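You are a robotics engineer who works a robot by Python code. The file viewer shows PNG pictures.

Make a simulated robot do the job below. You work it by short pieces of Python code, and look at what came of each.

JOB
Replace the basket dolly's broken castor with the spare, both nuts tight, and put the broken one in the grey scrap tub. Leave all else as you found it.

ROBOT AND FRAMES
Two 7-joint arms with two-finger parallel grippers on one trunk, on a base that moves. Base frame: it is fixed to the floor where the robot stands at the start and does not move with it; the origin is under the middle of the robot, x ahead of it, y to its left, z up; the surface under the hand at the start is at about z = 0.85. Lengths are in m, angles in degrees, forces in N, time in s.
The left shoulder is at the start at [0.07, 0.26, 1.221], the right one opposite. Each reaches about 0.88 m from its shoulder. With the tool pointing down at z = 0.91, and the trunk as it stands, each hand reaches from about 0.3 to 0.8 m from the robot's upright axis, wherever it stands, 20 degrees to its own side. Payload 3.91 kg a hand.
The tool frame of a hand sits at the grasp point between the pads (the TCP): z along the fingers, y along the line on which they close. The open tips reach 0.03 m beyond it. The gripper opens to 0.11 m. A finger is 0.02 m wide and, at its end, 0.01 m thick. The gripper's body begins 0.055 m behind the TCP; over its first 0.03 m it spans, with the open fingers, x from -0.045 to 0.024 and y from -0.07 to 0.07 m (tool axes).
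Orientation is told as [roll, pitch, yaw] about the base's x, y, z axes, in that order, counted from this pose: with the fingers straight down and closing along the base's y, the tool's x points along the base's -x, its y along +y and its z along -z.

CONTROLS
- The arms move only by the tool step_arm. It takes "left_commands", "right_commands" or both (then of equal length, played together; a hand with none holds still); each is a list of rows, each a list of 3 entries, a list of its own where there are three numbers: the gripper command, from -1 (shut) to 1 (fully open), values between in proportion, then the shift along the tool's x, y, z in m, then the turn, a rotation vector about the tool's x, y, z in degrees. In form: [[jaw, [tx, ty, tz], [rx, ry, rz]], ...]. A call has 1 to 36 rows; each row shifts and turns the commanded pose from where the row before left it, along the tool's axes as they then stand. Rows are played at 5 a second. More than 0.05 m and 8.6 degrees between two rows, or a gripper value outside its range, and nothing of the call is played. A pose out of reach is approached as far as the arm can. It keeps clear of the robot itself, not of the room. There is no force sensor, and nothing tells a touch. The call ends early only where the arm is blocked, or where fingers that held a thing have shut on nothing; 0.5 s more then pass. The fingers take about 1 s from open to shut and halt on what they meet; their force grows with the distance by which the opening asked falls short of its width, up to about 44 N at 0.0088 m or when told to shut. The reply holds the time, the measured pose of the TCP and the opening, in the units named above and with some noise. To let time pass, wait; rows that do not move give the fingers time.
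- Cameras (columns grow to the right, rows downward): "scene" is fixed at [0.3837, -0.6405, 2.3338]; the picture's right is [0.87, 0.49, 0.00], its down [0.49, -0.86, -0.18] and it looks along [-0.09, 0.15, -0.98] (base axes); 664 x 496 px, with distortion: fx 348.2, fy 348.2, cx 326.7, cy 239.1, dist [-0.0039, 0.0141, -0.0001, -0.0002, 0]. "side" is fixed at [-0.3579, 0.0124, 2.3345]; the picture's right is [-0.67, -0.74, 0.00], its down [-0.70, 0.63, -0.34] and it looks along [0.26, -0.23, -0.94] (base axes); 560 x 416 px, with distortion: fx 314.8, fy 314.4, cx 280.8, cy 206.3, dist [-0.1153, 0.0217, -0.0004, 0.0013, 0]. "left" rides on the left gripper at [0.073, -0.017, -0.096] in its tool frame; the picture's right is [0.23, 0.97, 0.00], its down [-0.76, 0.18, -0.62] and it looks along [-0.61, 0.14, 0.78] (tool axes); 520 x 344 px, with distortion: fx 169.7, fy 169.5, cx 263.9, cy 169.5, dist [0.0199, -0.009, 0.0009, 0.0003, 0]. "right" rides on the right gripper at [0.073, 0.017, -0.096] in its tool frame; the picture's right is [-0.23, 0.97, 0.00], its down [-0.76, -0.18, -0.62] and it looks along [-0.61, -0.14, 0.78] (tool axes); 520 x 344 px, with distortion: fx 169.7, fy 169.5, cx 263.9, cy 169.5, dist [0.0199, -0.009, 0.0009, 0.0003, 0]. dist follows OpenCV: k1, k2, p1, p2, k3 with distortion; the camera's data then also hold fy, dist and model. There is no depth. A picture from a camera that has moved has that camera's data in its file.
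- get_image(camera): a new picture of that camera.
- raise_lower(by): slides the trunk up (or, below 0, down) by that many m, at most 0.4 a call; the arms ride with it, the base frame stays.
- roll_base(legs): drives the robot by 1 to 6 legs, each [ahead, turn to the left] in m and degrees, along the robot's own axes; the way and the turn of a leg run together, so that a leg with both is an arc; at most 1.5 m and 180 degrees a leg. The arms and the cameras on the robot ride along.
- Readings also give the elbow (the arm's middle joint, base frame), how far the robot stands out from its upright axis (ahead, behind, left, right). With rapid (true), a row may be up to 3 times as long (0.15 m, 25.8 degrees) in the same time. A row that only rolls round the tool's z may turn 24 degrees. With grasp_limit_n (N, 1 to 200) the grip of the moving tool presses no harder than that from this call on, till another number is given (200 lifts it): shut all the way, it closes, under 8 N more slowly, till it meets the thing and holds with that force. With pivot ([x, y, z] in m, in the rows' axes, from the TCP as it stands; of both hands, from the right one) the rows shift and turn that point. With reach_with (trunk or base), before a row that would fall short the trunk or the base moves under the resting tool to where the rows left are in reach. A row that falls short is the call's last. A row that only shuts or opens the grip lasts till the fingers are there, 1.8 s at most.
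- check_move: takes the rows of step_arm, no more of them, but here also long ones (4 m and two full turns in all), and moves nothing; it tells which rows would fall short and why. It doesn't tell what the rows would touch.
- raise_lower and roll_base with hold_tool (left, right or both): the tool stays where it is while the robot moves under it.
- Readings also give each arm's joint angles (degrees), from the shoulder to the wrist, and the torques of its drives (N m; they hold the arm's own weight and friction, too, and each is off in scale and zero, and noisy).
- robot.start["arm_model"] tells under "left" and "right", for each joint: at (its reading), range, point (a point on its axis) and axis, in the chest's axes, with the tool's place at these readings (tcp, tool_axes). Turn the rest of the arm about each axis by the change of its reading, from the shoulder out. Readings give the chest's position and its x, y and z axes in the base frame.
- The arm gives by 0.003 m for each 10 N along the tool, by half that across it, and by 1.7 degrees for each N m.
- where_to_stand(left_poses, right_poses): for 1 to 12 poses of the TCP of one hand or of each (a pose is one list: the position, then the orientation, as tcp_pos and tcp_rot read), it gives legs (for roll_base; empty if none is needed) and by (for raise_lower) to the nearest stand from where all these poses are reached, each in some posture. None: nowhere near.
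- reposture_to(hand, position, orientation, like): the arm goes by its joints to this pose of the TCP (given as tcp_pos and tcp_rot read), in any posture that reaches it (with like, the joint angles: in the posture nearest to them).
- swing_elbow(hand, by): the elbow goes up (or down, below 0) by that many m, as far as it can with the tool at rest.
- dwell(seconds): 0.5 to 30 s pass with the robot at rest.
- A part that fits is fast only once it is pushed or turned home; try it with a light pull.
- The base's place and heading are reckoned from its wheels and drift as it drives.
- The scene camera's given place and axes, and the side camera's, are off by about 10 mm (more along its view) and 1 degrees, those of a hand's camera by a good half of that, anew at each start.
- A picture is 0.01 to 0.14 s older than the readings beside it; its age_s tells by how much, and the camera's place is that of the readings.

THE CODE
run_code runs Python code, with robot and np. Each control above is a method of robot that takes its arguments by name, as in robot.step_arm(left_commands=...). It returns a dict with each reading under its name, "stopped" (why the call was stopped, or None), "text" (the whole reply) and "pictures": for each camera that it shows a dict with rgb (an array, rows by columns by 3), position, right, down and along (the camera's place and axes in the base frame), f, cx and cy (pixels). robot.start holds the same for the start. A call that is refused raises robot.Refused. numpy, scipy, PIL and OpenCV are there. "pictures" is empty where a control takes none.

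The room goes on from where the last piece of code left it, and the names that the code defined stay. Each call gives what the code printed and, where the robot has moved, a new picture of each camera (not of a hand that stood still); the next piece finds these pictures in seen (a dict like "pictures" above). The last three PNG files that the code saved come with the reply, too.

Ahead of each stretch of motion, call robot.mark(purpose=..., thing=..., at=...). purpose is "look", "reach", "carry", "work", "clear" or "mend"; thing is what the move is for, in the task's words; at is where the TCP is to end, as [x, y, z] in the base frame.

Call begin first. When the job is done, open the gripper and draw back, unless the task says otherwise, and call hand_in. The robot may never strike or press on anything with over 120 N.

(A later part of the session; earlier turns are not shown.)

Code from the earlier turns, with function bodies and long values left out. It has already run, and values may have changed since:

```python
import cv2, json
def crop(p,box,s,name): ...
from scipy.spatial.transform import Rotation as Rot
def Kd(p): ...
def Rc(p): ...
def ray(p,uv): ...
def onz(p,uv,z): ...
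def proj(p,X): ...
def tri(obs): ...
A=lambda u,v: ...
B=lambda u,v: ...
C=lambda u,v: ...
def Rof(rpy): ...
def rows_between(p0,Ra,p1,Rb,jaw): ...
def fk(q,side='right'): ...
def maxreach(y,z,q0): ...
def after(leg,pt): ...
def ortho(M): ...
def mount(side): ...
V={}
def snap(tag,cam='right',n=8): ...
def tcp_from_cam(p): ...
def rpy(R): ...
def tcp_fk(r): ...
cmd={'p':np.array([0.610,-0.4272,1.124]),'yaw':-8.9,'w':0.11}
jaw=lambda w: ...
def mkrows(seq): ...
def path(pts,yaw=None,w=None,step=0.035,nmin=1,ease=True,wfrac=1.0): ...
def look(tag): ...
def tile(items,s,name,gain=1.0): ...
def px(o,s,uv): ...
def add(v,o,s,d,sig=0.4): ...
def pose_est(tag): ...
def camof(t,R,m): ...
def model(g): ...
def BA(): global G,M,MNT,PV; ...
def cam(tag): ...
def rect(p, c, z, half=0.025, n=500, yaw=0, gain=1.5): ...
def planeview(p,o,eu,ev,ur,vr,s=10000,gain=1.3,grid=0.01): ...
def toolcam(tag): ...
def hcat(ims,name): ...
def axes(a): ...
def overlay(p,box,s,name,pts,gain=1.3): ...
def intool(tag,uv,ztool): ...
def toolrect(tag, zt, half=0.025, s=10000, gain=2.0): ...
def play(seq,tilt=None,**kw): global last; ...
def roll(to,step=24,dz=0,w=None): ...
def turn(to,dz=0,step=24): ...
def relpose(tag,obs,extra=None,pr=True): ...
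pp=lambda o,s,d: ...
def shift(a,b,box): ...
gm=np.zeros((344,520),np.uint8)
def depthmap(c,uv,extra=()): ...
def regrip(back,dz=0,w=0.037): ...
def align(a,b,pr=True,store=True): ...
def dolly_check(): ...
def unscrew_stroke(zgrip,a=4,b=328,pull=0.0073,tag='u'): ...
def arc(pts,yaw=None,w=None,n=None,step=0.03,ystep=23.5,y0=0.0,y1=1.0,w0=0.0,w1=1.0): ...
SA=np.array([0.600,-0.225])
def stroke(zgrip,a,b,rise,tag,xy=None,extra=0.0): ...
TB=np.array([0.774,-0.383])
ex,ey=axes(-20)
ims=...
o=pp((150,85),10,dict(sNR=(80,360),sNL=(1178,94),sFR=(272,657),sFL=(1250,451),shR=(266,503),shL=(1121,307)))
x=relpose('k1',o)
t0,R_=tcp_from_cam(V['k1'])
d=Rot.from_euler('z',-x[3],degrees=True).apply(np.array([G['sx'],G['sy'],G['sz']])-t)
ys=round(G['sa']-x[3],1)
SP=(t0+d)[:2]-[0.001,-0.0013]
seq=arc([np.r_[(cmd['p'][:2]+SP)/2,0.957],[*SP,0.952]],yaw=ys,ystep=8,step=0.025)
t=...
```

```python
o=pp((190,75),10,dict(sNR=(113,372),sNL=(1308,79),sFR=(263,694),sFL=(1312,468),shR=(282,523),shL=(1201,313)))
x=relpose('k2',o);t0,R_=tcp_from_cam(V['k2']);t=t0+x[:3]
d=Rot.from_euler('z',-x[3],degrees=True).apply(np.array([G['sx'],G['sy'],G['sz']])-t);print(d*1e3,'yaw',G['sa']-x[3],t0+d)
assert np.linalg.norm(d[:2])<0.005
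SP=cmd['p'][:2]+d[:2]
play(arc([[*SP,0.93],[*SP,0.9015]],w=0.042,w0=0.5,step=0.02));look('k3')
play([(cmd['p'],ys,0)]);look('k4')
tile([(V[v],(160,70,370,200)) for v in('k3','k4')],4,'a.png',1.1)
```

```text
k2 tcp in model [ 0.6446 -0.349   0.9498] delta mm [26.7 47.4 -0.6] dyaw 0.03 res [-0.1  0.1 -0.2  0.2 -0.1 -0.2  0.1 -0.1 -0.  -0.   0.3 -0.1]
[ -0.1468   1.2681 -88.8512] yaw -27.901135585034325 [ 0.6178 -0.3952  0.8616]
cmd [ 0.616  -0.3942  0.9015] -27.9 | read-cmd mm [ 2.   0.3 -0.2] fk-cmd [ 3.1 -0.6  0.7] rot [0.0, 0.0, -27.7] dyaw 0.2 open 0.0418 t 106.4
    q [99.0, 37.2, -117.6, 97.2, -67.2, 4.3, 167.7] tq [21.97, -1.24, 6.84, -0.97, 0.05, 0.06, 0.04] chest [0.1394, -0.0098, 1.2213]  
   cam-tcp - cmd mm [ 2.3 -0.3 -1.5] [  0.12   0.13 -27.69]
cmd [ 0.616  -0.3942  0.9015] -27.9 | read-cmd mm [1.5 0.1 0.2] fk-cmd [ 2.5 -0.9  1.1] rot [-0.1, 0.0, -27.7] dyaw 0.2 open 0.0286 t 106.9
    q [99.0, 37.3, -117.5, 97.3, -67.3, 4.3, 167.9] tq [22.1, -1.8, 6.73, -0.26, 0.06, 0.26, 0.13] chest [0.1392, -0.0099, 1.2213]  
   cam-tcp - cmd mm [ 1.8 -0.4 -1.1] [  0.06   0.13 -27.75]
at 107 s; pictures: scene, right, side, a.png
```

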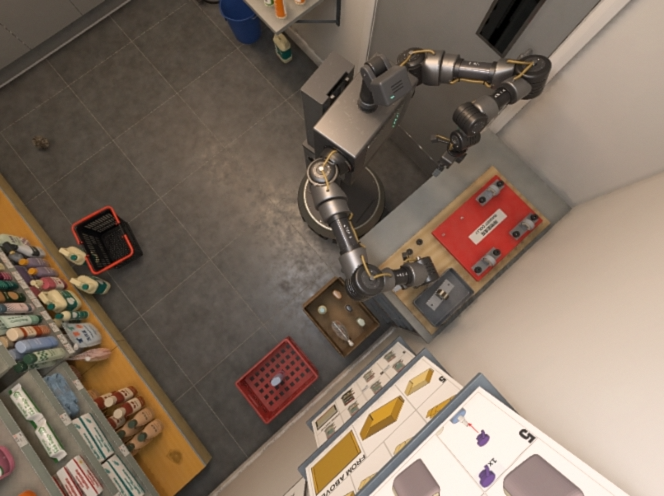

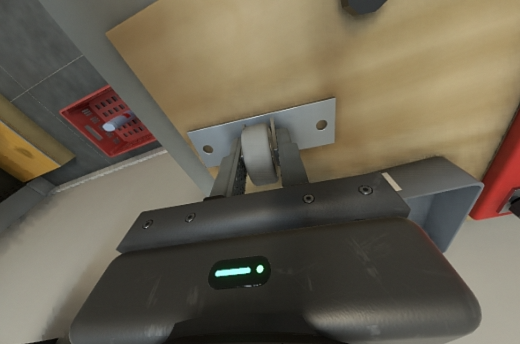

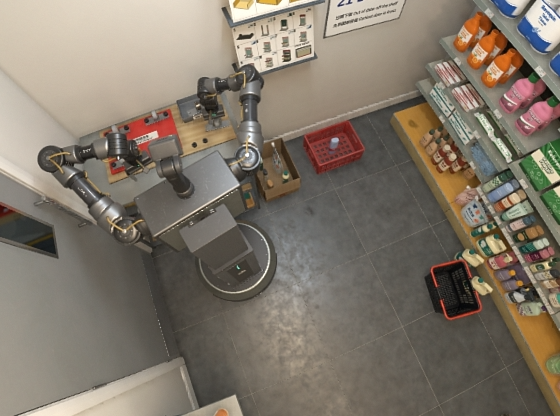

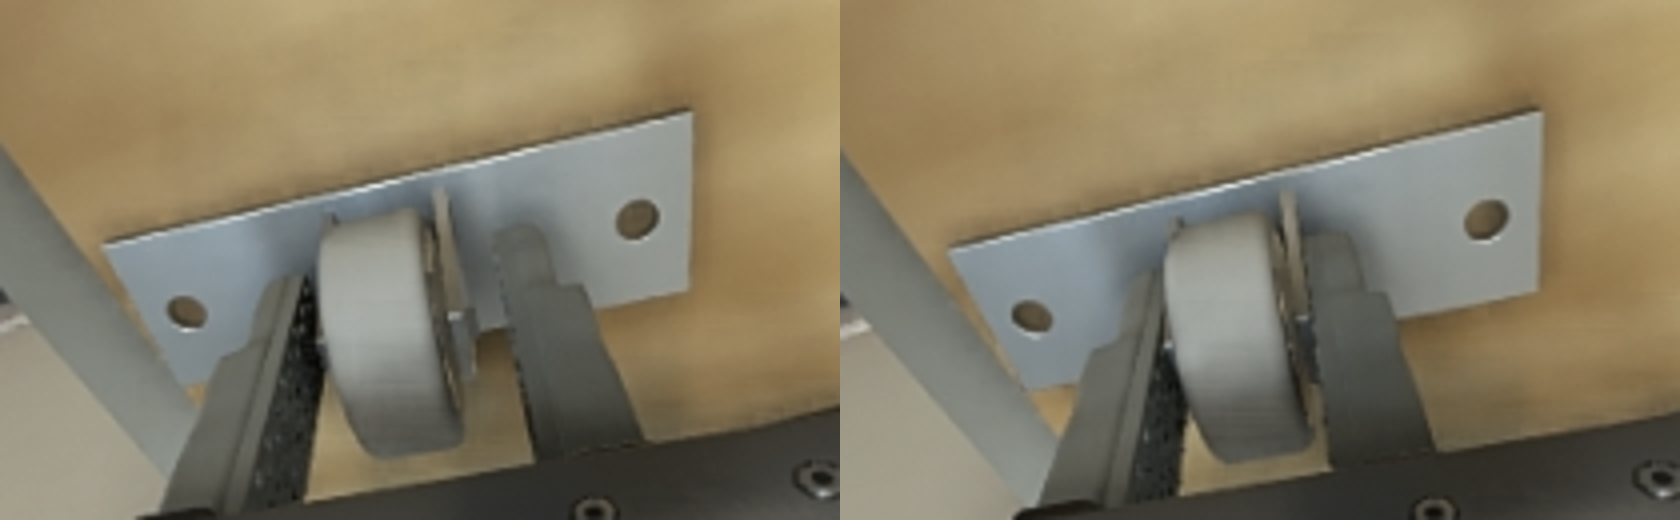

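```python
dolly_check()
CB=np.array([0.6918,-0.0987])
robot.mark(purpose='carry',thing="spare castor",at=[*CB,0.919])
seq=arc([[*SP,0.915],[0.63,-0.34,0.948],[0.67,-0.18,0.955],[0.690,-0.105,0.949],[*CB,0.940]],step=0.045)
n=len(seq);ys_=np.interp([p[1] for p,_,_ in seq],[-0.394,-0.28,-0.17,-0.0987],[-27.9,-13,-13,-20.4])
seq=[(p,float(y),0) for (p,_,_),y in zip(seq,ys_)]
t=robot.check_move(right_commands=mkrows(seq+[(np.r_[CB,0.919],-20.4,0)]))['text'];print(len(seq),t)
if t.startswith('every'):
    play(seq);look('m1')
    cv2.fillPoly(gm,[np.array([(178,128),(342,88),(342,152),(203,176)])],1)
    PV['c3']=tcp_from_cam(V['c3']);align('c3','c4');align('c3','m1');align('c4','m1',store=False)
    tile([(V[v],(160,70,370,200)) for v in('c3','c4','k4','m1')],4,'a.png',1.2)
```

```text
dolly (array([ 0.0508, -0.6133]), 0.99) dolly (array([ 0.1959, -0.1707]), 0.99) 
10 every row is in reach
cmd [ 0.6918 -0.0987  0.94  ] -20.4 | read-cmd mm [ 1.5  1.6 -1.9] fk-cmd [ 1.2  1.1 -1.7] rot [-0.1, 0.0, -20.3] dyaw 0.1 open 0.0286 t 109.3
    q [93.3, -3.8, -100.7, 67.2, -81.2, 7.3, 172.7] tq [25.85, 0.86, 6.64, -0.75, 0.04, -0.08, 0.08] chest [0.1389, -0.0085, 1.2208]  
   cam-tcp - cmd mm [ 0.2  1.  -4.5] [ -0.02   0.06 -20.46]
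align c3 c4 tcp [ 0.6938 -0.1004  0.9462] vs c3 [-0.68 -0.33 25.81] vs cmd [ 1.7 -1.7  0.2] rpy [ -0.2    0.34 -20.1 ] 14613
align c3 m1 tcp [ 0.6934 -0.0999  0.9401] vs c3 [-1.08  0.19 19.71] vs cmd [ 1.6 -1.2  0.1] rpy [ -0.26   0.09 -20.32] 14599
align c4 m1 tcp [ 0.6935 -0.1002  0.9401] vs c4 [-0.32  0.15 -6.1 ] vs cmd [ 1.7 -1.5  0.1] rpy [ -0.16   0.29 -20.28] 13284
at 109 s; pictures: scene, right, side, a.png
```

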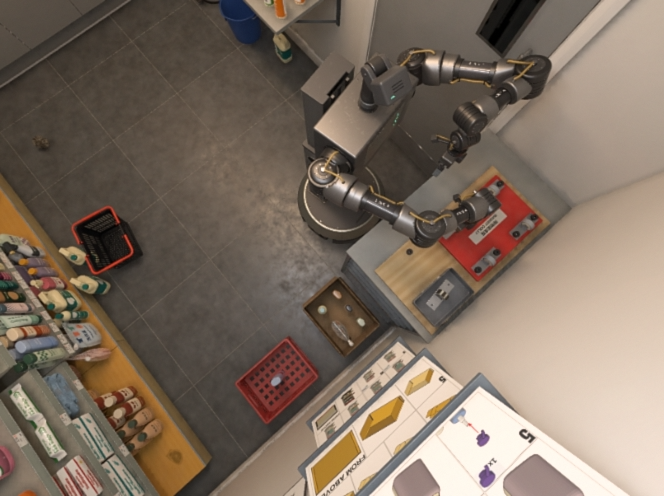

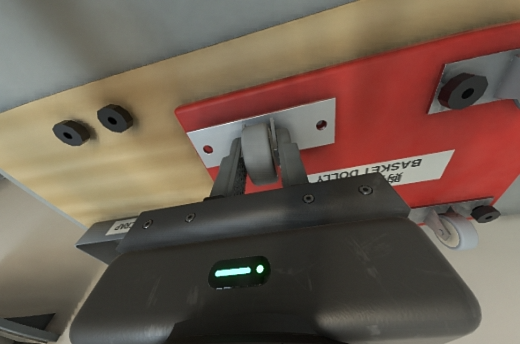

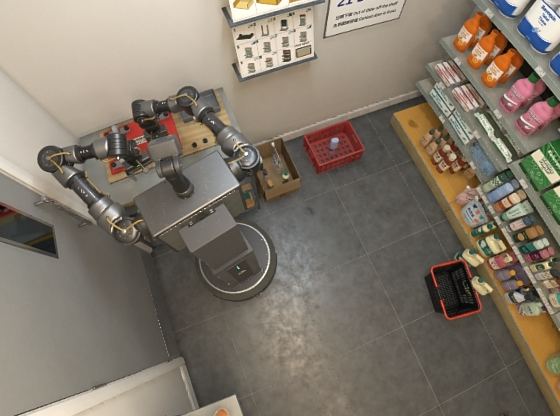

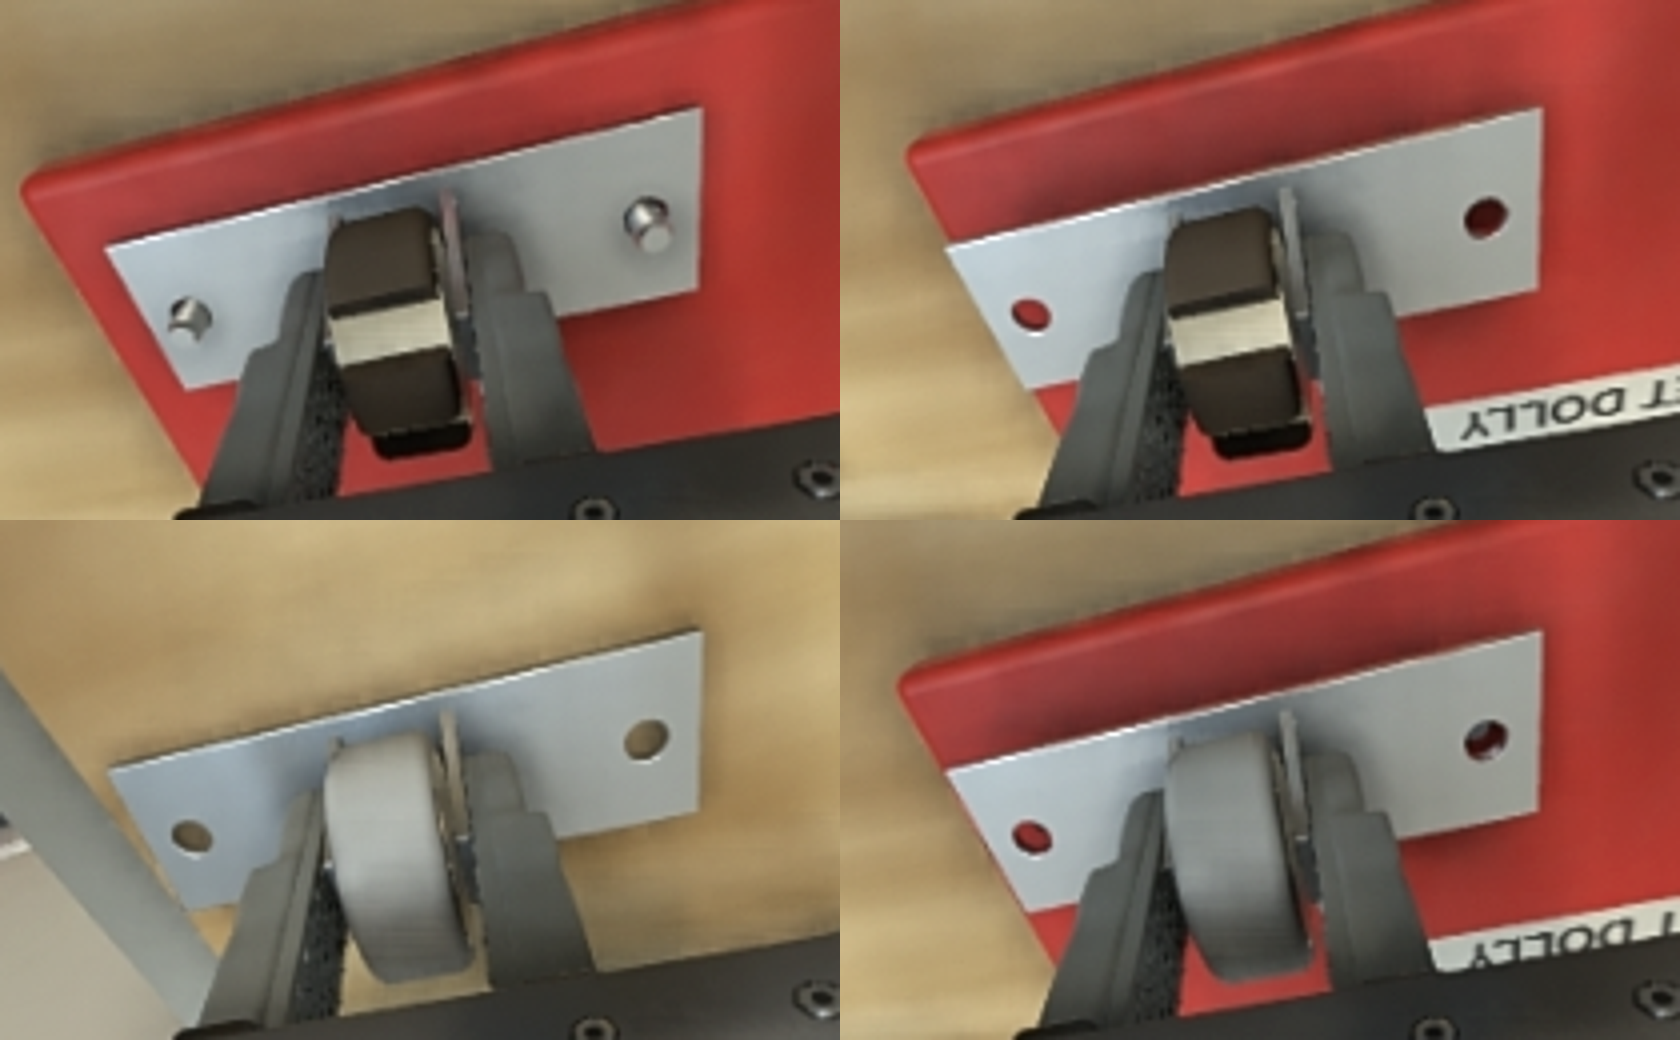

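```python
CB=np.array([0.6920,-0.0987])
play([(np.r_[CB,0.936],-20.3,0),(np.r_[CB,0.9325],-20.3,0)]);look('m2');align('c3','m2')
tile([(V[v],b) for v in('c3','m2') for b in((190,130,230,170),(302,106,342,146))],14,'a.png',1.2)
```

```text
cmd [ 0.692  -0.0987  0.9325] -20.3 | read-cmd mm [ 1.7 -1.2 -1. ] fk-cmd [ 1.3  0.3 -0.5] rot [0.0, 0.0, -20.2] dyaw 0.1 open 0.0286 t 110.2
    q [92.7, -3.7, -101.0, 67.2, -80.6, 6.7, 172.5] tq [25.71, 0.61, 6.91, -0.78, 0.02, -0.09, 0.11] chest [0.1388, -0.009, 1.2208]  
   cam-tcp - cmd mm [ 1.  -0.5 -1.7] [  0.09   0.07 -20.34]
align c3 m2 tcp [ 0.6942 -0.1008  0.9331] vs c3 [-0.25 -0.77 12.74] vs cmd [ 2.2 -2.1  0.6] rpy [ -0.07   0.02 -20.26] 14668
at 110 s; pictures: scene, right, side, a.png
```

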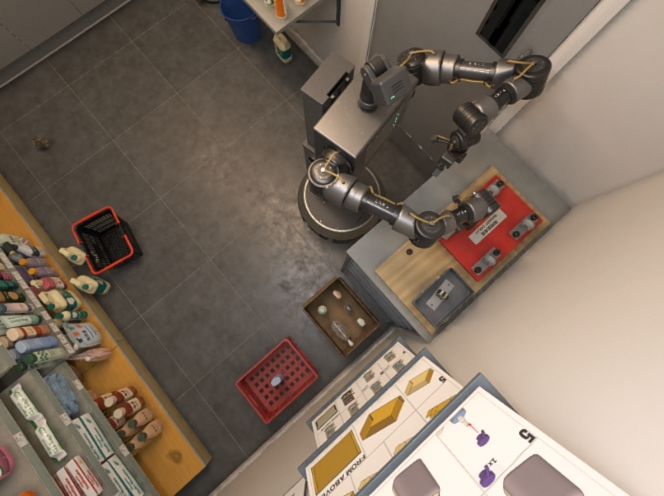

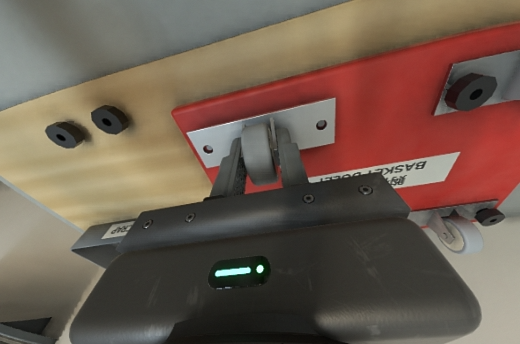

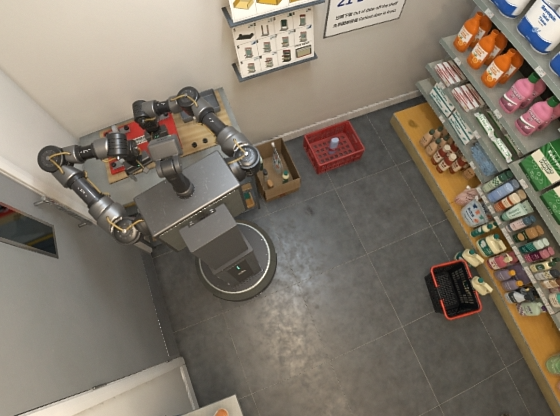

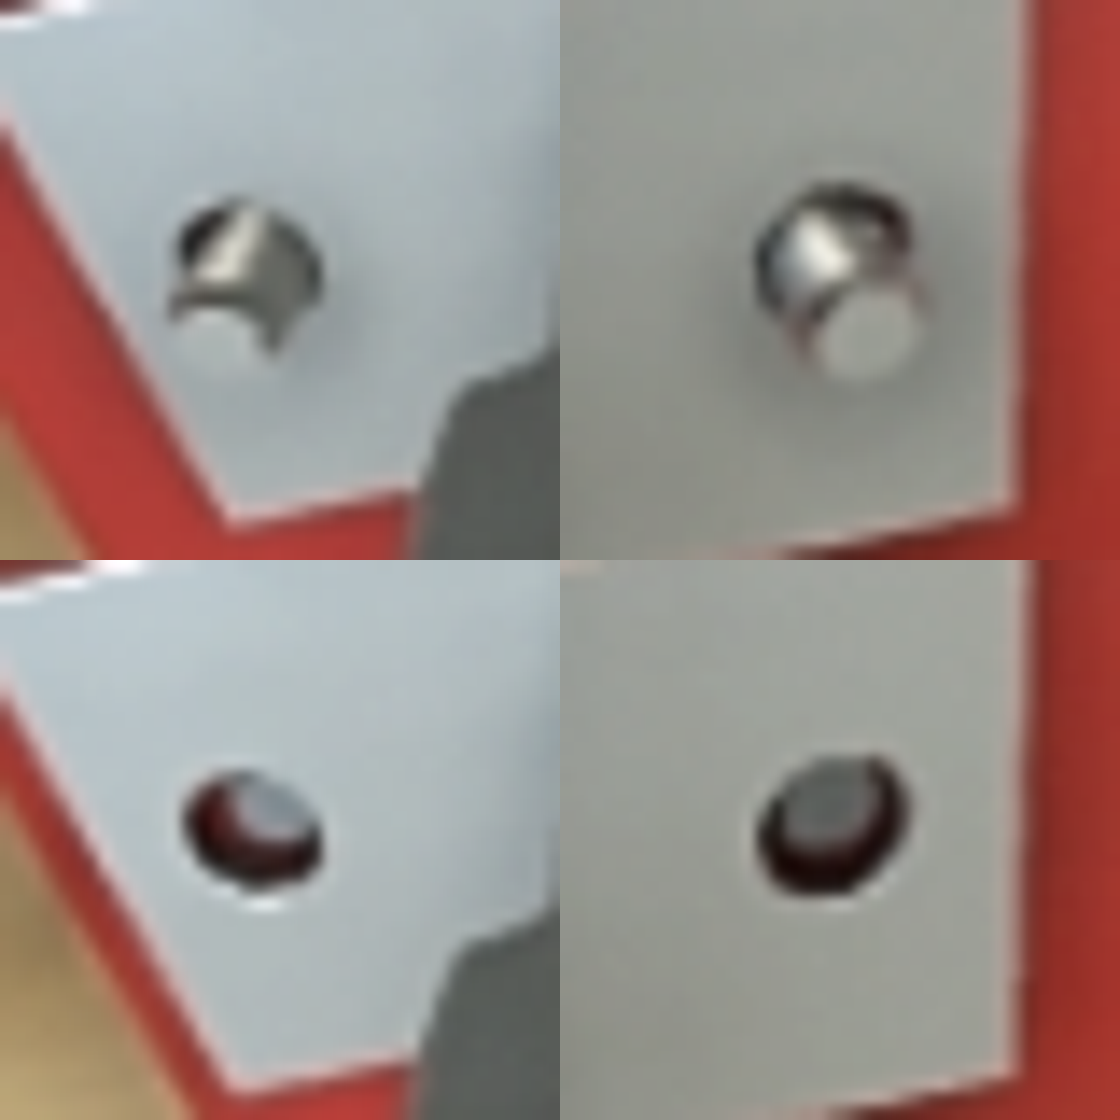

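```python
CB=np.array([0.6919,-0.0982])
play([(np.r_[CB,z],-20.3,0) for z in(0.930,0.927,0.923,0.920,0.918)]);look('m3');align('c3','m3')
tile([(V[v],b) for v in('c3','m3') for b in((190,130,230,170),(302,106,342,146))],14,'a.png',1.2)
```

```text
cmd [ 0.6919 -0.0982  0.918 ] -20.3 | read-cmd mm [ 2.  -1.5  1.8] fk-cmd [ 1.1 -1.9  1.5] rot [0.1, -0.1, -20.2] dyaw 0.1 open 0.0286 t 111.7
    q [91.4, -3.9, -101.6, 66.2, -79.8, 6.0, 171.8] tq [22.27, -1.93, 4.87, -1.49, -0.02, 0.19, 0.09] chest [0.1378, -0.0099, 1.2209]  
   cam-tcp - cmd mm [0.5 0.5 0.8] [  0.15   0.05 -20.26]
align c3 m3 tcp [ 0.6942 -0.1006  0.9201] vs c3 [-0.26 -0.54 -0.22] vs cmd [ 2.3 -2.4  2.1] rpy [  0.    -0.02 -20.27] 14806
at 112 s; pictures: scene, right, side, a.png
```

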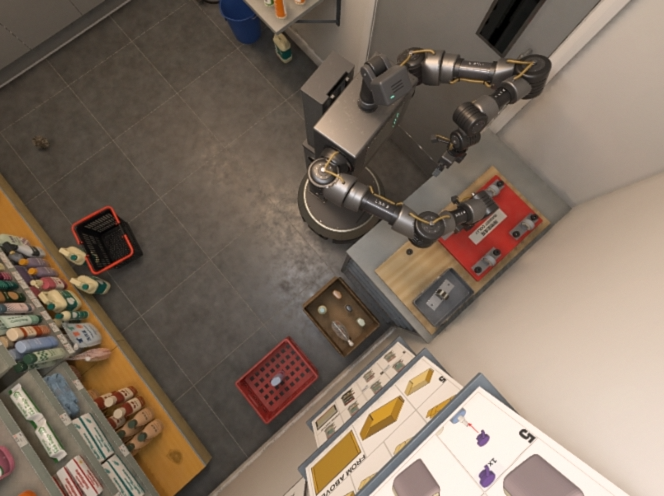

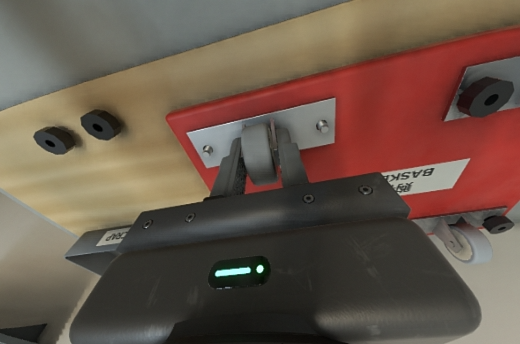

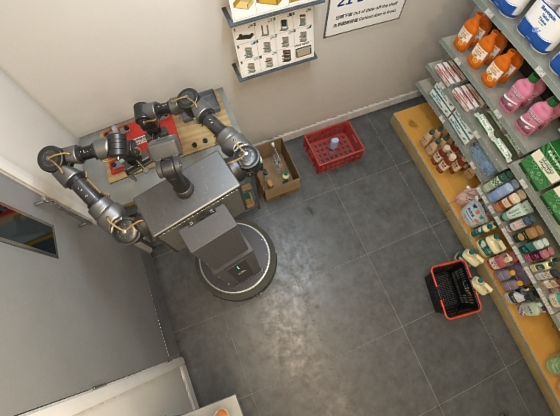

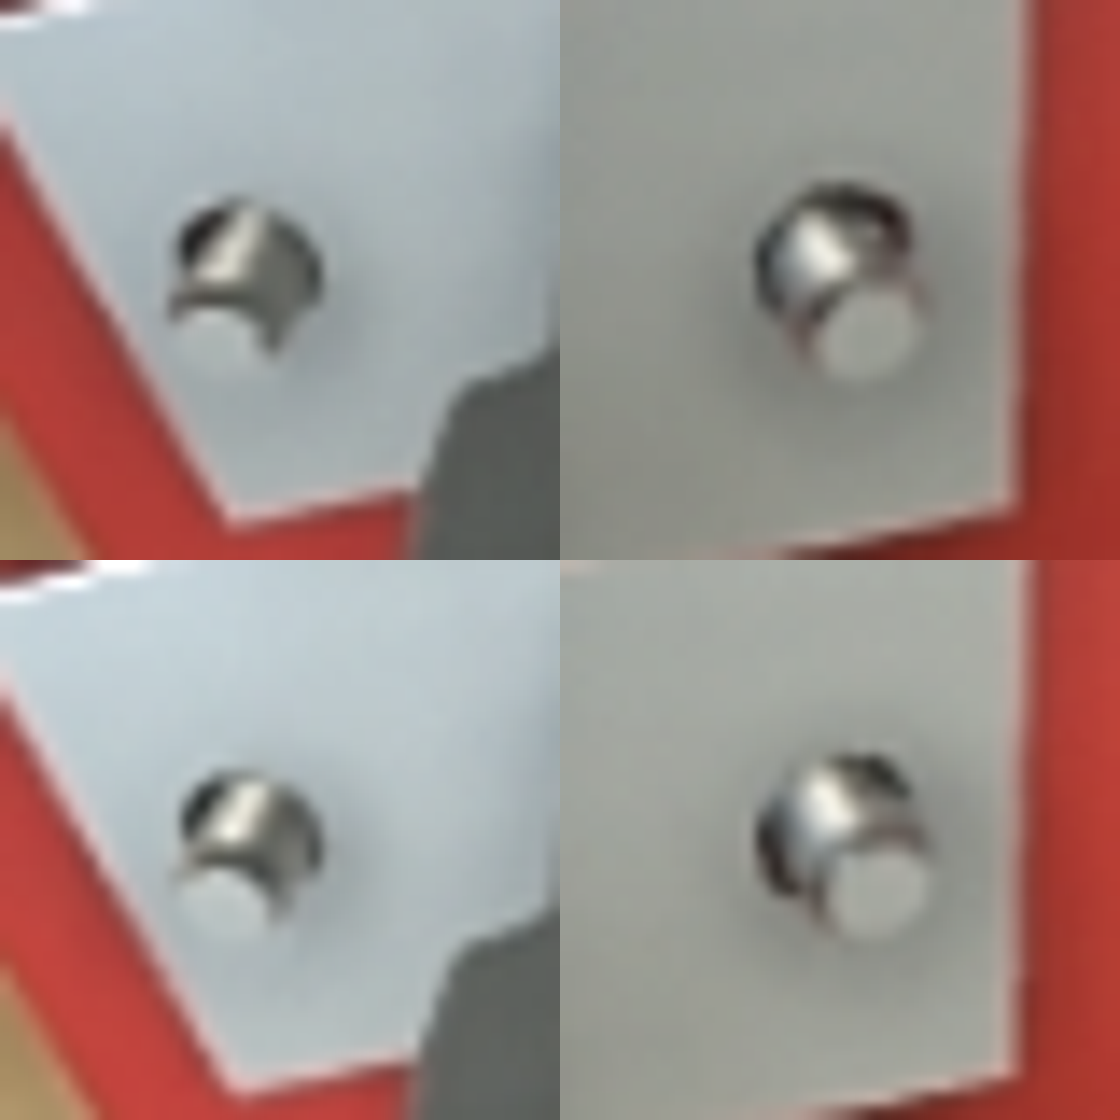

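```python
robot.mark(purpose='clear',thing="spare castor",at=[*CB,0.918])
play([(cmd['p'],-20.3,0.046)])
robot.mark(purpose='reach',thing="right nut",at=[*SA,0.8925])
seq=arc([[*CB,0.955],[0.683,-0.104,0.978],[0.635,-0.175,0.968],[0.603,-0.221,0.935],[*SA,0.915]],yaw=160,w=0.04,w0=0.5,y0=0.3,ystep=20,step=0.035)
seq=[(p,max(y,-20.3+max(0,min(1,(p[2]-0.935)/0.035))*8) if i<6 else y,w) for i,(p,y,w) in enumerate(seq)]
print([(p.round(3).tolist(),round(y)) for p,y,w in seq])
t=robot.check_move(right_commands=mkrows(seq))['text'];print(len(seq),t)
gm=np.zeros((344,520),np.uint8)
cv2.fillPoly(gm,[np.array([(55,344),(65,300),(108,245),(132,203),(196,190),(212,150),(226,128),(272,118),(302,116),(322,172),(388,166),(420,208),(445,225),(490,300),(490,344)])],1)
def bore(tag,zt,half=0.012):
    g=np.arange(-half,half,0.0001);X=np.stack(np.broadcast_arrays(g[:,None],g[None,:],zt),-1)
    uv=proj(toolcam(tag),X.reshape(-1,3)).reshape(len(g),len(g),2).astype(np.float32)
    I=cv2.remap(V[tag]['rgb'].astype(np.float32).max(2),uv[...,0],uv[...,1],cv2.INTER_CUBIC);I=np.minimum(I,np.percentile(I,50))
    k=np.arange(-60,61);r=np.hypot(k[:,None],k[None,:]);K=(r<41)/np.sum(r<41)-((r>=41)&(r<60))/np.sum((r>=41)&(r<60))
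    F=cv2.filter2D(I,-1,K.astype(np.float32));i,j=np.unravel_index(F.argmin(),F.shape);print('bore',tag,(g[i]*1e3).round(1),(g[j]*1e3).round(1),'contrast',F.min().round(0));return np.array([g[i],g[j],zt])
if t.startswith('every'):
    play(seq,rapid=True);look('n1');zt=pose_est('n1')[0][2]-0.8752;bn=bore('n1',zt);toolrect('n1',zt,s=15000).save('a.png')
```

```text
cmd [ 0.6919 -0.0982  0.918 ] -20.3 | read-cmd mm [ 2.  -2.3 -1.5] fk-cmd [ 1.  -2.  -2.1] rot [0.0, 0.0, -20.2] dyaw 0.1 open 0.0458 t 112.4
    q [91.2, -4.1, -101.8, 65.9, -79.6, 5.8, 171.7] tq [25.25, -0.32, 6.18, -0.86, -0.03, -0.03, 0.08] chest [0.1373, -0.0107, 1.2199]  
[([0.692, -0.098, 0.927], -20), ([0.692, -0.098, 0.941], -19), ([0.692, -0.098, 0.958], -15), ([0.684, -0.103, 0.978], -12), ([0.674, -0.114, 0.977], 1), ([0.66, -0.135, 0.975], 21), ([0.646, -0.158, 0.972], 41), ([0.633, -0.178, 0.967], 61), ([0.62, -0.197, 0.959], 81), ([0.609, -0.212, 0.948], 101), ([0.603, -0.22, 0.936], 120), ([0.601, -0.224, 0.925], 140), ([0.6, -0.225, 0.915], 160)]
13 every row is in reach
cmd [ 0.6   -0.225  0.915] 160.0 | read-cmd mm [ 3.2 -2.7 -0.8] fk-cmd [ 1.9 -3.4 -1.2] rot [0.0, 0.0, 160.1] dyaw 0.1 open 0.0397 t 116.0
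    q [106.1, 15.0, -125.7, 106.4, -55.9, 6.6, 9.4] tq [22.71, 0.3, 5.92, -1.15, -0.13, 0.02, 0.11] chest [0.1379, -0.0104, 1.2208]  
   cam-tcp - cmd mm [ 1.5 -1.4 -1.5] [  0.05   0.16 160.04]
bore n1 -3.2 -1.2 contrast -56.0
at 116 s; pictures: scene, right, side, a.png
```

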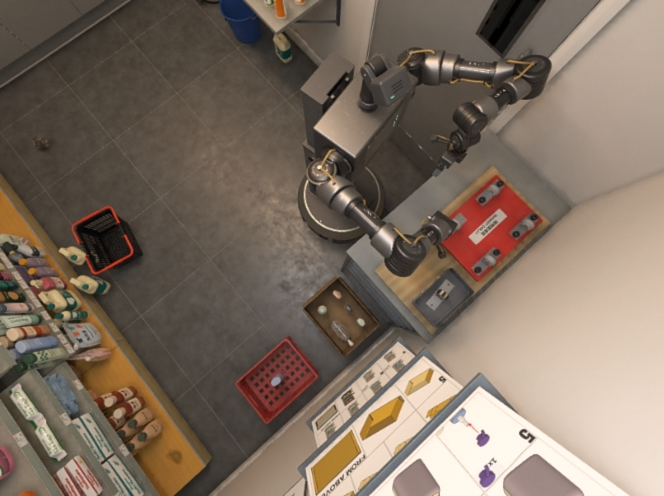

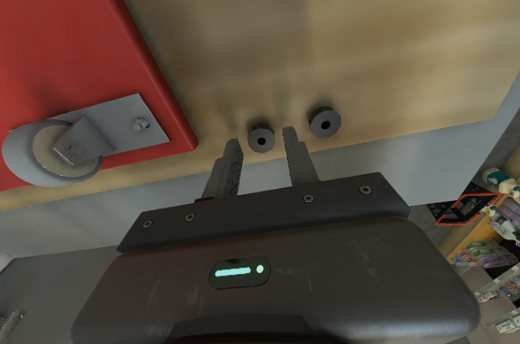

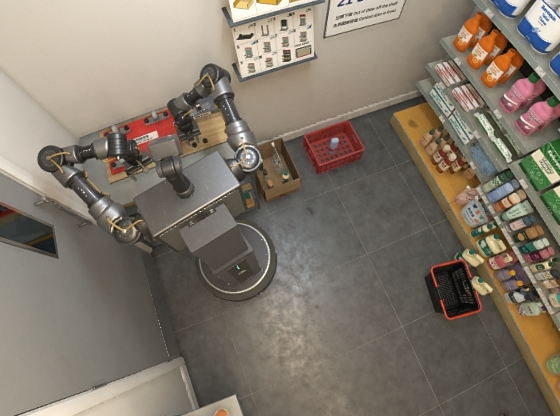

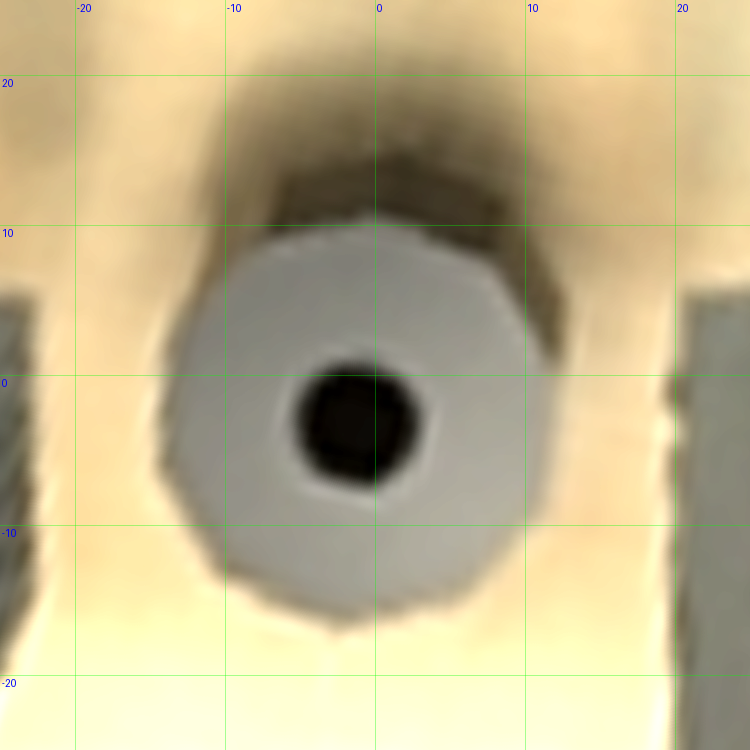

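```python
d=tcp_from_cam(V['n1'])[1]@bn;q=np.r_[cmd['p'][:2]+d[:2],0.893]
play(path([q],yaw=155.5,w=0.037,step=0.012));look('n2');align('p2','n2');zt=pose_est('n2')[0][2]-0.8752;print(zt);bn=bore('n2',zt);bore('p2',pose_est('p2')[0][2]-0.8752);toolrect('n2',zt,s=15000).save('a.png')
for v in('g1','g4','u3a','u4a','u5a','w3','x3a'):bore(v,0.0163)
```

```text
cmd [ 0.5975 -0.2228  0.893 ] 155.5 | read-cmd mm [ 2.5 -2.5 -1.6] fk-cmd [ 1.1 -2.  -1.2] rot [0.0, 0.0, 155.6] dyaw 0.1 open 0.037 t 116.9
    q [103.1, 14.5, -125.8, 105.5, -55.6, 4.2, 13.6] tq [22.32, -0.53, 5.64, -1.15, 0.01, -0.14, 0.11] chest [0.1379, -0.0104, 1.2208]  
   cam-tcp - cmd mm [ 0.8 -0.6 -2.4] [  0.1   -0.05 155.6 ]
align p2 n2 tcp [ 0.5982 -0.2231  0.8925] vs p2 [-1.32  1.1   2.59] vs cmd [ 0.7 -0.3 -0.5] rpy [  0.08  -0.06 155.87] 10152
0.016092569529656653
bore n2 2.1 0.9 contrast -42.0
bore p2 -0.3 0.2 contrast -40.0
bore g1 -0.8 -0.3 contrast -14.0
bore g4 -0.0 -0.3 contrast -15.0
bore u3a -0.7 -0.4 contrast -18.0
bore u4a -1.4 -0.3 contrast -19.0
bore u5a -2.2 -0.4 contrast -20.0
bore w3 0.1 -0.1 contrast -13.0
bore x3a 1.1 -0.0 contrast -16.0
at 117 s; pictures: scene, right, side, a.png
```

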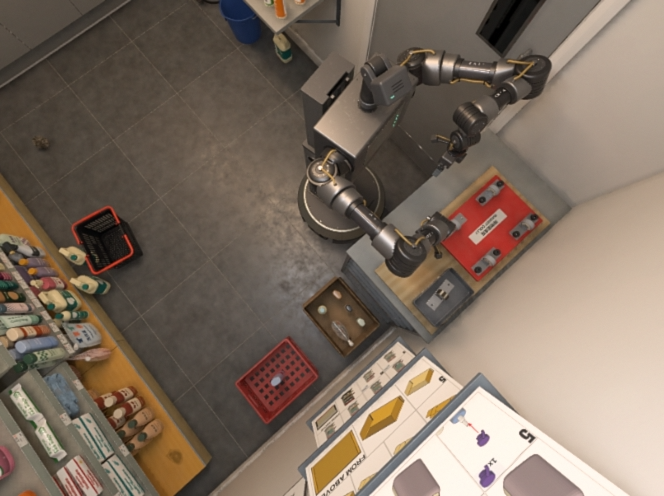

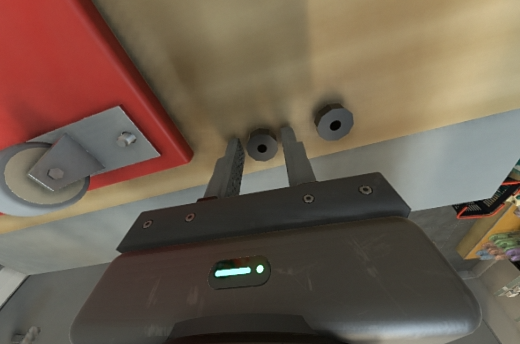

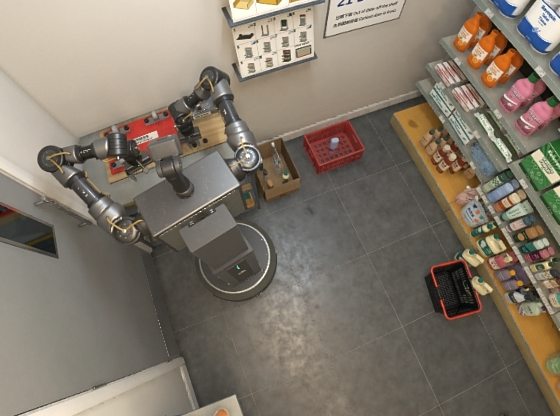

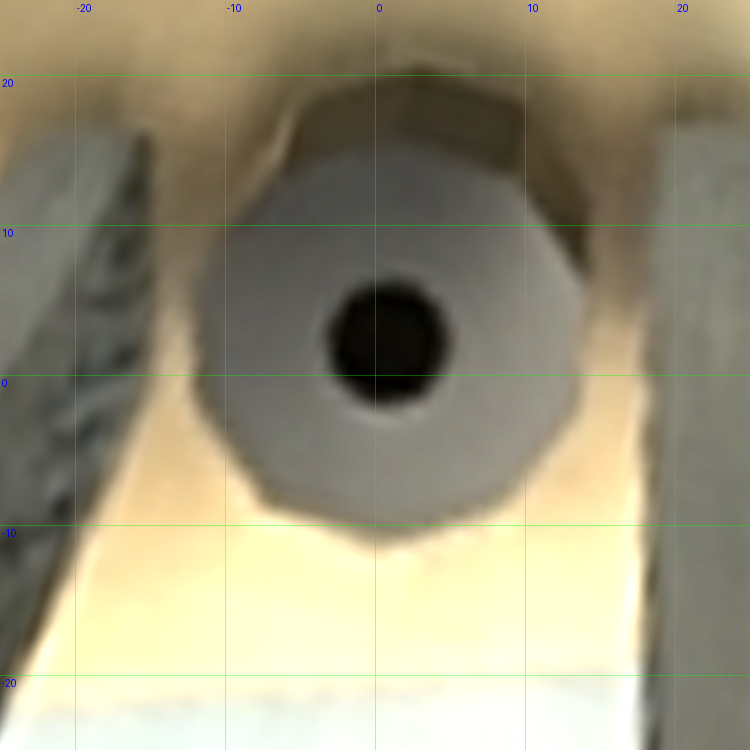

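```python
d=tcp_from_cam(V['n2'])[1]@np.array([0.0016,0.0008,0]);q=np.r_[cmd['p'][:2]+d[:2],0.893]
play([(q,155.5,0.032)]);look('n3');t,_=align('n2','n3');zt=t[2]-0.8755;print(zt);bn=bore('n3',zt)
```

```text
cmd [ 0.5986 -0.2242  0.893 ] 155.5 | read-cmd mm [ 1.4 -2.6 -1.2] fk-cmd [ 0.9 -2.9 -2. ] rot [0.0, 0.0, 155.6] dyaw 0.1 open 0.0316 t 117.6
    q [103.0, 14.7, -125.9, 105.2, -55.6, 4.3, 13.2] tq [22.47, 0.26, 5.77, -0.91, -0.05, -0.1, 0.06] chest [0.1378, -0.0105, 1.2208]  
   cam-tcp - cmd mm [ 1.9 -0.9 -1.6] [  0.06  -0.09 155.53]
align n2 n3 tcp [ 0.5995 -0.2251  0.8916] vs n2 [ 1.3  -2.02 -0.88] vs cmd [ 0.9 -0.9 -1.4] rpy [  0.11  -0.15 155.74] 9628
0.016136418019156218
bore n3 -0.1 -0.5 contrast -40.0
at 118 s; pictures: scene, right, side
```

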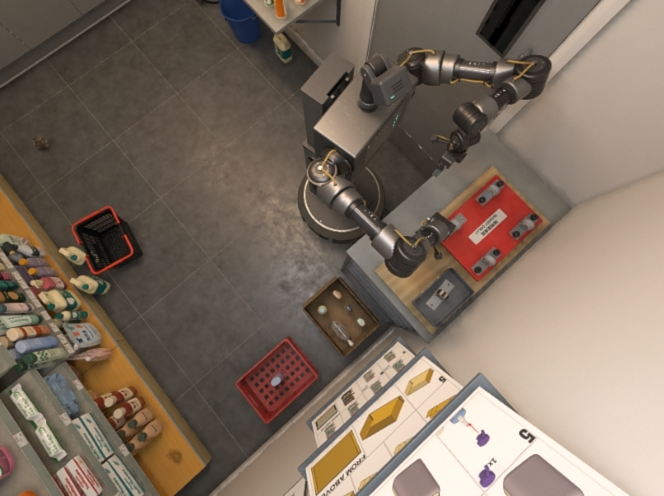

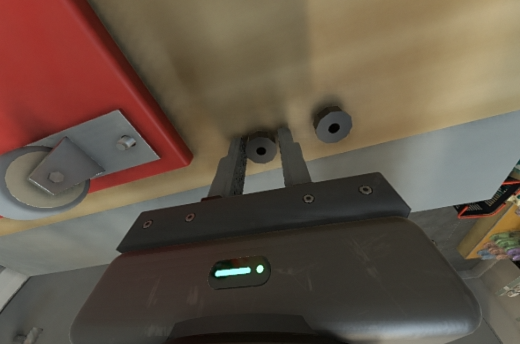

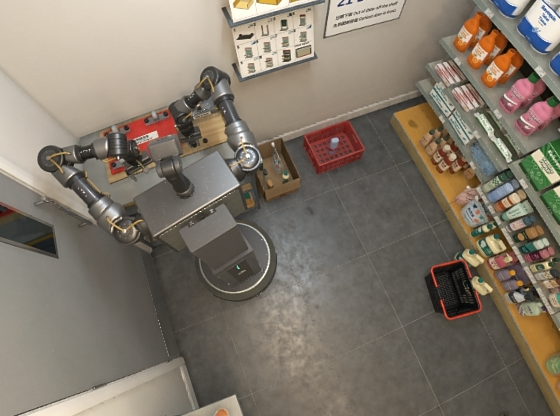

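```python
play([(cmd['p'],155.5,0)]);look('n4');bore('n4',0.0161)
QR=np.array([0.6722,-0.1503])
robot.mark(purpose='carry',thing="right nut",at=[*QR,0.917])
seq=arc([[*cmd['p'][:2],0.912],[0.63,-0.192,0.94],[0.668,-0.154,0.939],[*QR,0.928]],yaw=328,y0=0.1,ystep=19,step=0.03)
t=robot.check_move(right_commands=mkrows(seq))['text'];print(len(seq),t)
def depthmap(c,uv):
    K,d=Kd(c);n=cv2.undistortPoints(uv[:,None,:].astype(float),K,d)[:,0];r=np.c_[n,np.ones(len(n))]@Rc(c);o=c['position']
    at=lambda z:o+r*((z-o[2])/np.minimum(r[:,2],-1e-3))[:,None]
    ex,ey=axes(G['ba']);ob=np.array([G['bx'],G['by'],0])
    X=at(0.877);a=(X-ob)@ex;b=(X-ob)@ey;ok=(a>-.047)&(a<.17)&(b>-.092)&(b<.17)
    for z in np.arange(0.88,0.937,0.005):
        Y=at(z);ok&=~((abs((Y-ob)@ex)<.031)&(abs((Y-ob)@ey)<(.022 if z>0.897 else .076)))
    Y=at(0.893);nl=np.linalg.norm((Y-ob-ey*0.178)[:,:2],axis=1)<.024;ok&=~nl
    return X,ok
if t.startswith('every'):
    play(seq,rapid=True);look('n5');bore('n5',0.0161);dolly_check()
    for ref in('u3b','u4b','g8'): align(ref,'n5',store=False)
    tile([(V[v],(200,70,410,200)) for v in('u3b','n5')],4,'a.png',1.4)
```

```text
cmd [ 0.5986 -0.2242  0.893 ] 155.5 | read-cmd mm [ 1.5 -2.5 -1.4] fk-cmd [ 1.  -2.8 -2. ] rot [0.1, 0.0, 155.6] dyaw 0.1 open 0.0266 t 118.4
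    q [103.0, 14.7, -125.9, 105.2, -55.6, 4.3, 13.2] tq [22.41, -0.32, 5.85, -0.93, -0.02, -0.06, 0.06] chest [0.1379, -0.0104, 1.2208]  
   cam-tcp - cmd mm [ 2.1 -0.9 -1.8] [  0.08  -0.1  155.53]
bore n4 -0.5 -0.0 contrast -39.0
11 every row is in reach
cmd [ 0.6722 -0.1503  0.928 ] 328.0 | read-cmd mm [ 2.3 -1.  -0.7] fk-cmd [ 1.2 -2.4 -1.5] rot [0.2, 0.1, -32.0] dyaw 0.0 open 0.0266 t 121.1
    q [109.5, -2.0, -134.0, 86.7, -46.1, 21.8, -157.2] tq [24.48, 2.4, 4.73, -3.02, 0.04, 0.02, 0.11] chest [0.1379, -0.0104, 1.2204]  
   cam-tcp - cmd mm [ 1.3 -1.9 -2.1] [  0.13   0.02 -32.13]
bore n5 -0.6 -0.0 contrast -20.0
dolly (array([ 0.137 , -0.5326]), 0.98) dolly (array([ 0.2378, -0.1181]), 0.99) 
align u3b n5 tcp [ 0.6738 -0.1504  0.9261] vs u3b [-0.28  0.6  12.05] vs cmd [ 1.6 -0.1 -1.9] rpy [  0.13   0.08 -31.49] 8042
align u4b n5 tcp [ 0.6727 -0.1522  0.9269] vs u4b [ 0.47  0.17 10.49] vs cmd [ 0.5 -1.9 -1.1] rpy [  0.13   0.08 -30.73] 8011
align g8 n5 tcp [ 0.6739 -0.1504  0.926 ] vs g8 [-0.44  0.65  9.91] vs cmd [ 1.7 -0.1 -2. ] rpy [  0.15   0.08 -31.48] 8045
at 121 s; pictures: scene, right, side, a.png
```

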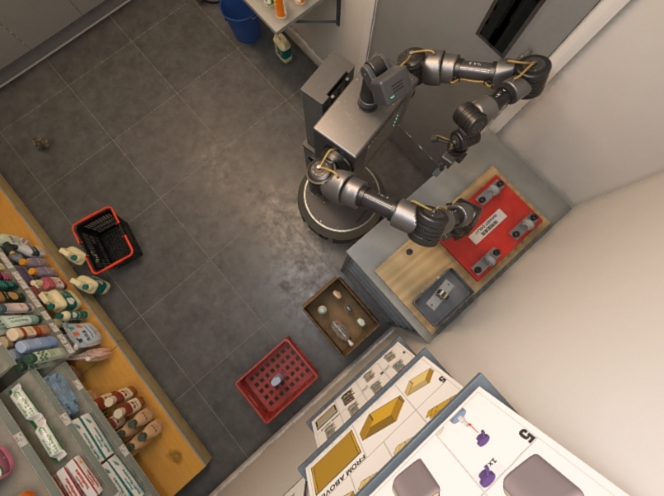

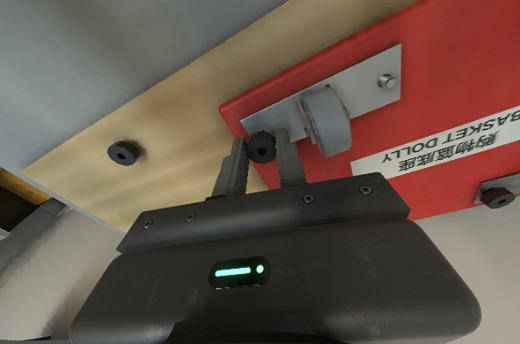

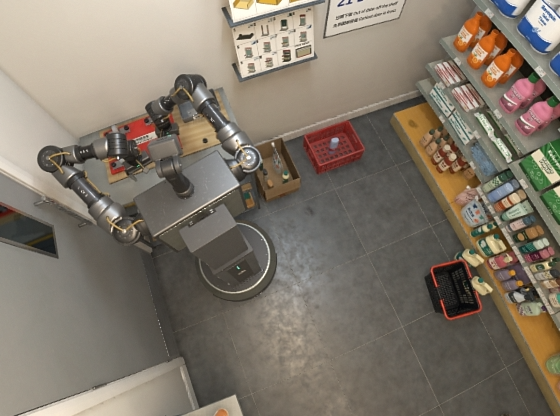

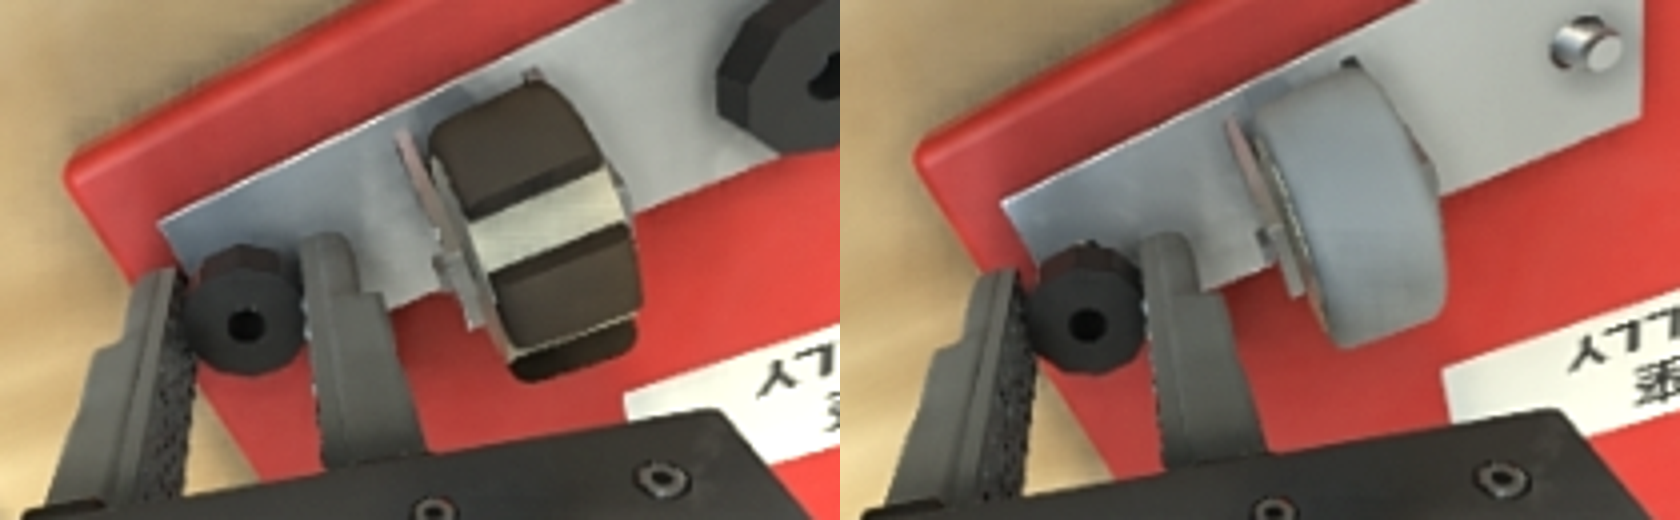

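```python
QR=np.array([0.6722,-0.1506])
play([(np.r_[QR,z],328,0) for z in(0.9245,0.9215,0.919,0.917)]);look('n6');bore('n6',0.0161)
for ref in('u3b','u4b'): align(ref,'n6',store=False)
tile([(V[v],(200,70,410,200)) for v in('u4b','n6')],4,'a.png',1.4)
```

```text
cmd [ 0.6722 -0.1506  0.917 ] 328 | read-cmd mm [ 1.  -0.7  1.8] fk-cmd [ 2.5 -0.4  2.8] rot [0.1, 0.0, -32.0] dyaw 0.0 open 0.0266 t 122.2
    q [108.5, -2.3, -134.3, 86.1, -45.8, 21.2, -157.4] tq [21.3, 1.04, 3.35, -2.6, -0.05, 0.03, 0.03] chest [0.1384, -0.0096, 1.2215]  
   cam-tcp - cmd mm [ 0.7 -1.3  1. ] [  0.06   0.03 -32.12]
bore n6 -0.5 -0.0 contrast -20.0
align u3b n6 tcp [ 0.6732 -0.1505  0.9176] vs u3b [-0.87  0.53  3.5 ] vs cmd [1.  0.1 0.6] rpy [  0.1    0.06 -31.29] 8045
align u4b n6 tcp [ 0.6721 -0.1522  0.9183] vs u4b [-0.11  0.1   1.9 ] vs cmd [-0.1 -1.6  1.3] rpy [  0.1    0.08 -30.53] 7997
at 122 s; pictures: scene, right, side, a.png
```

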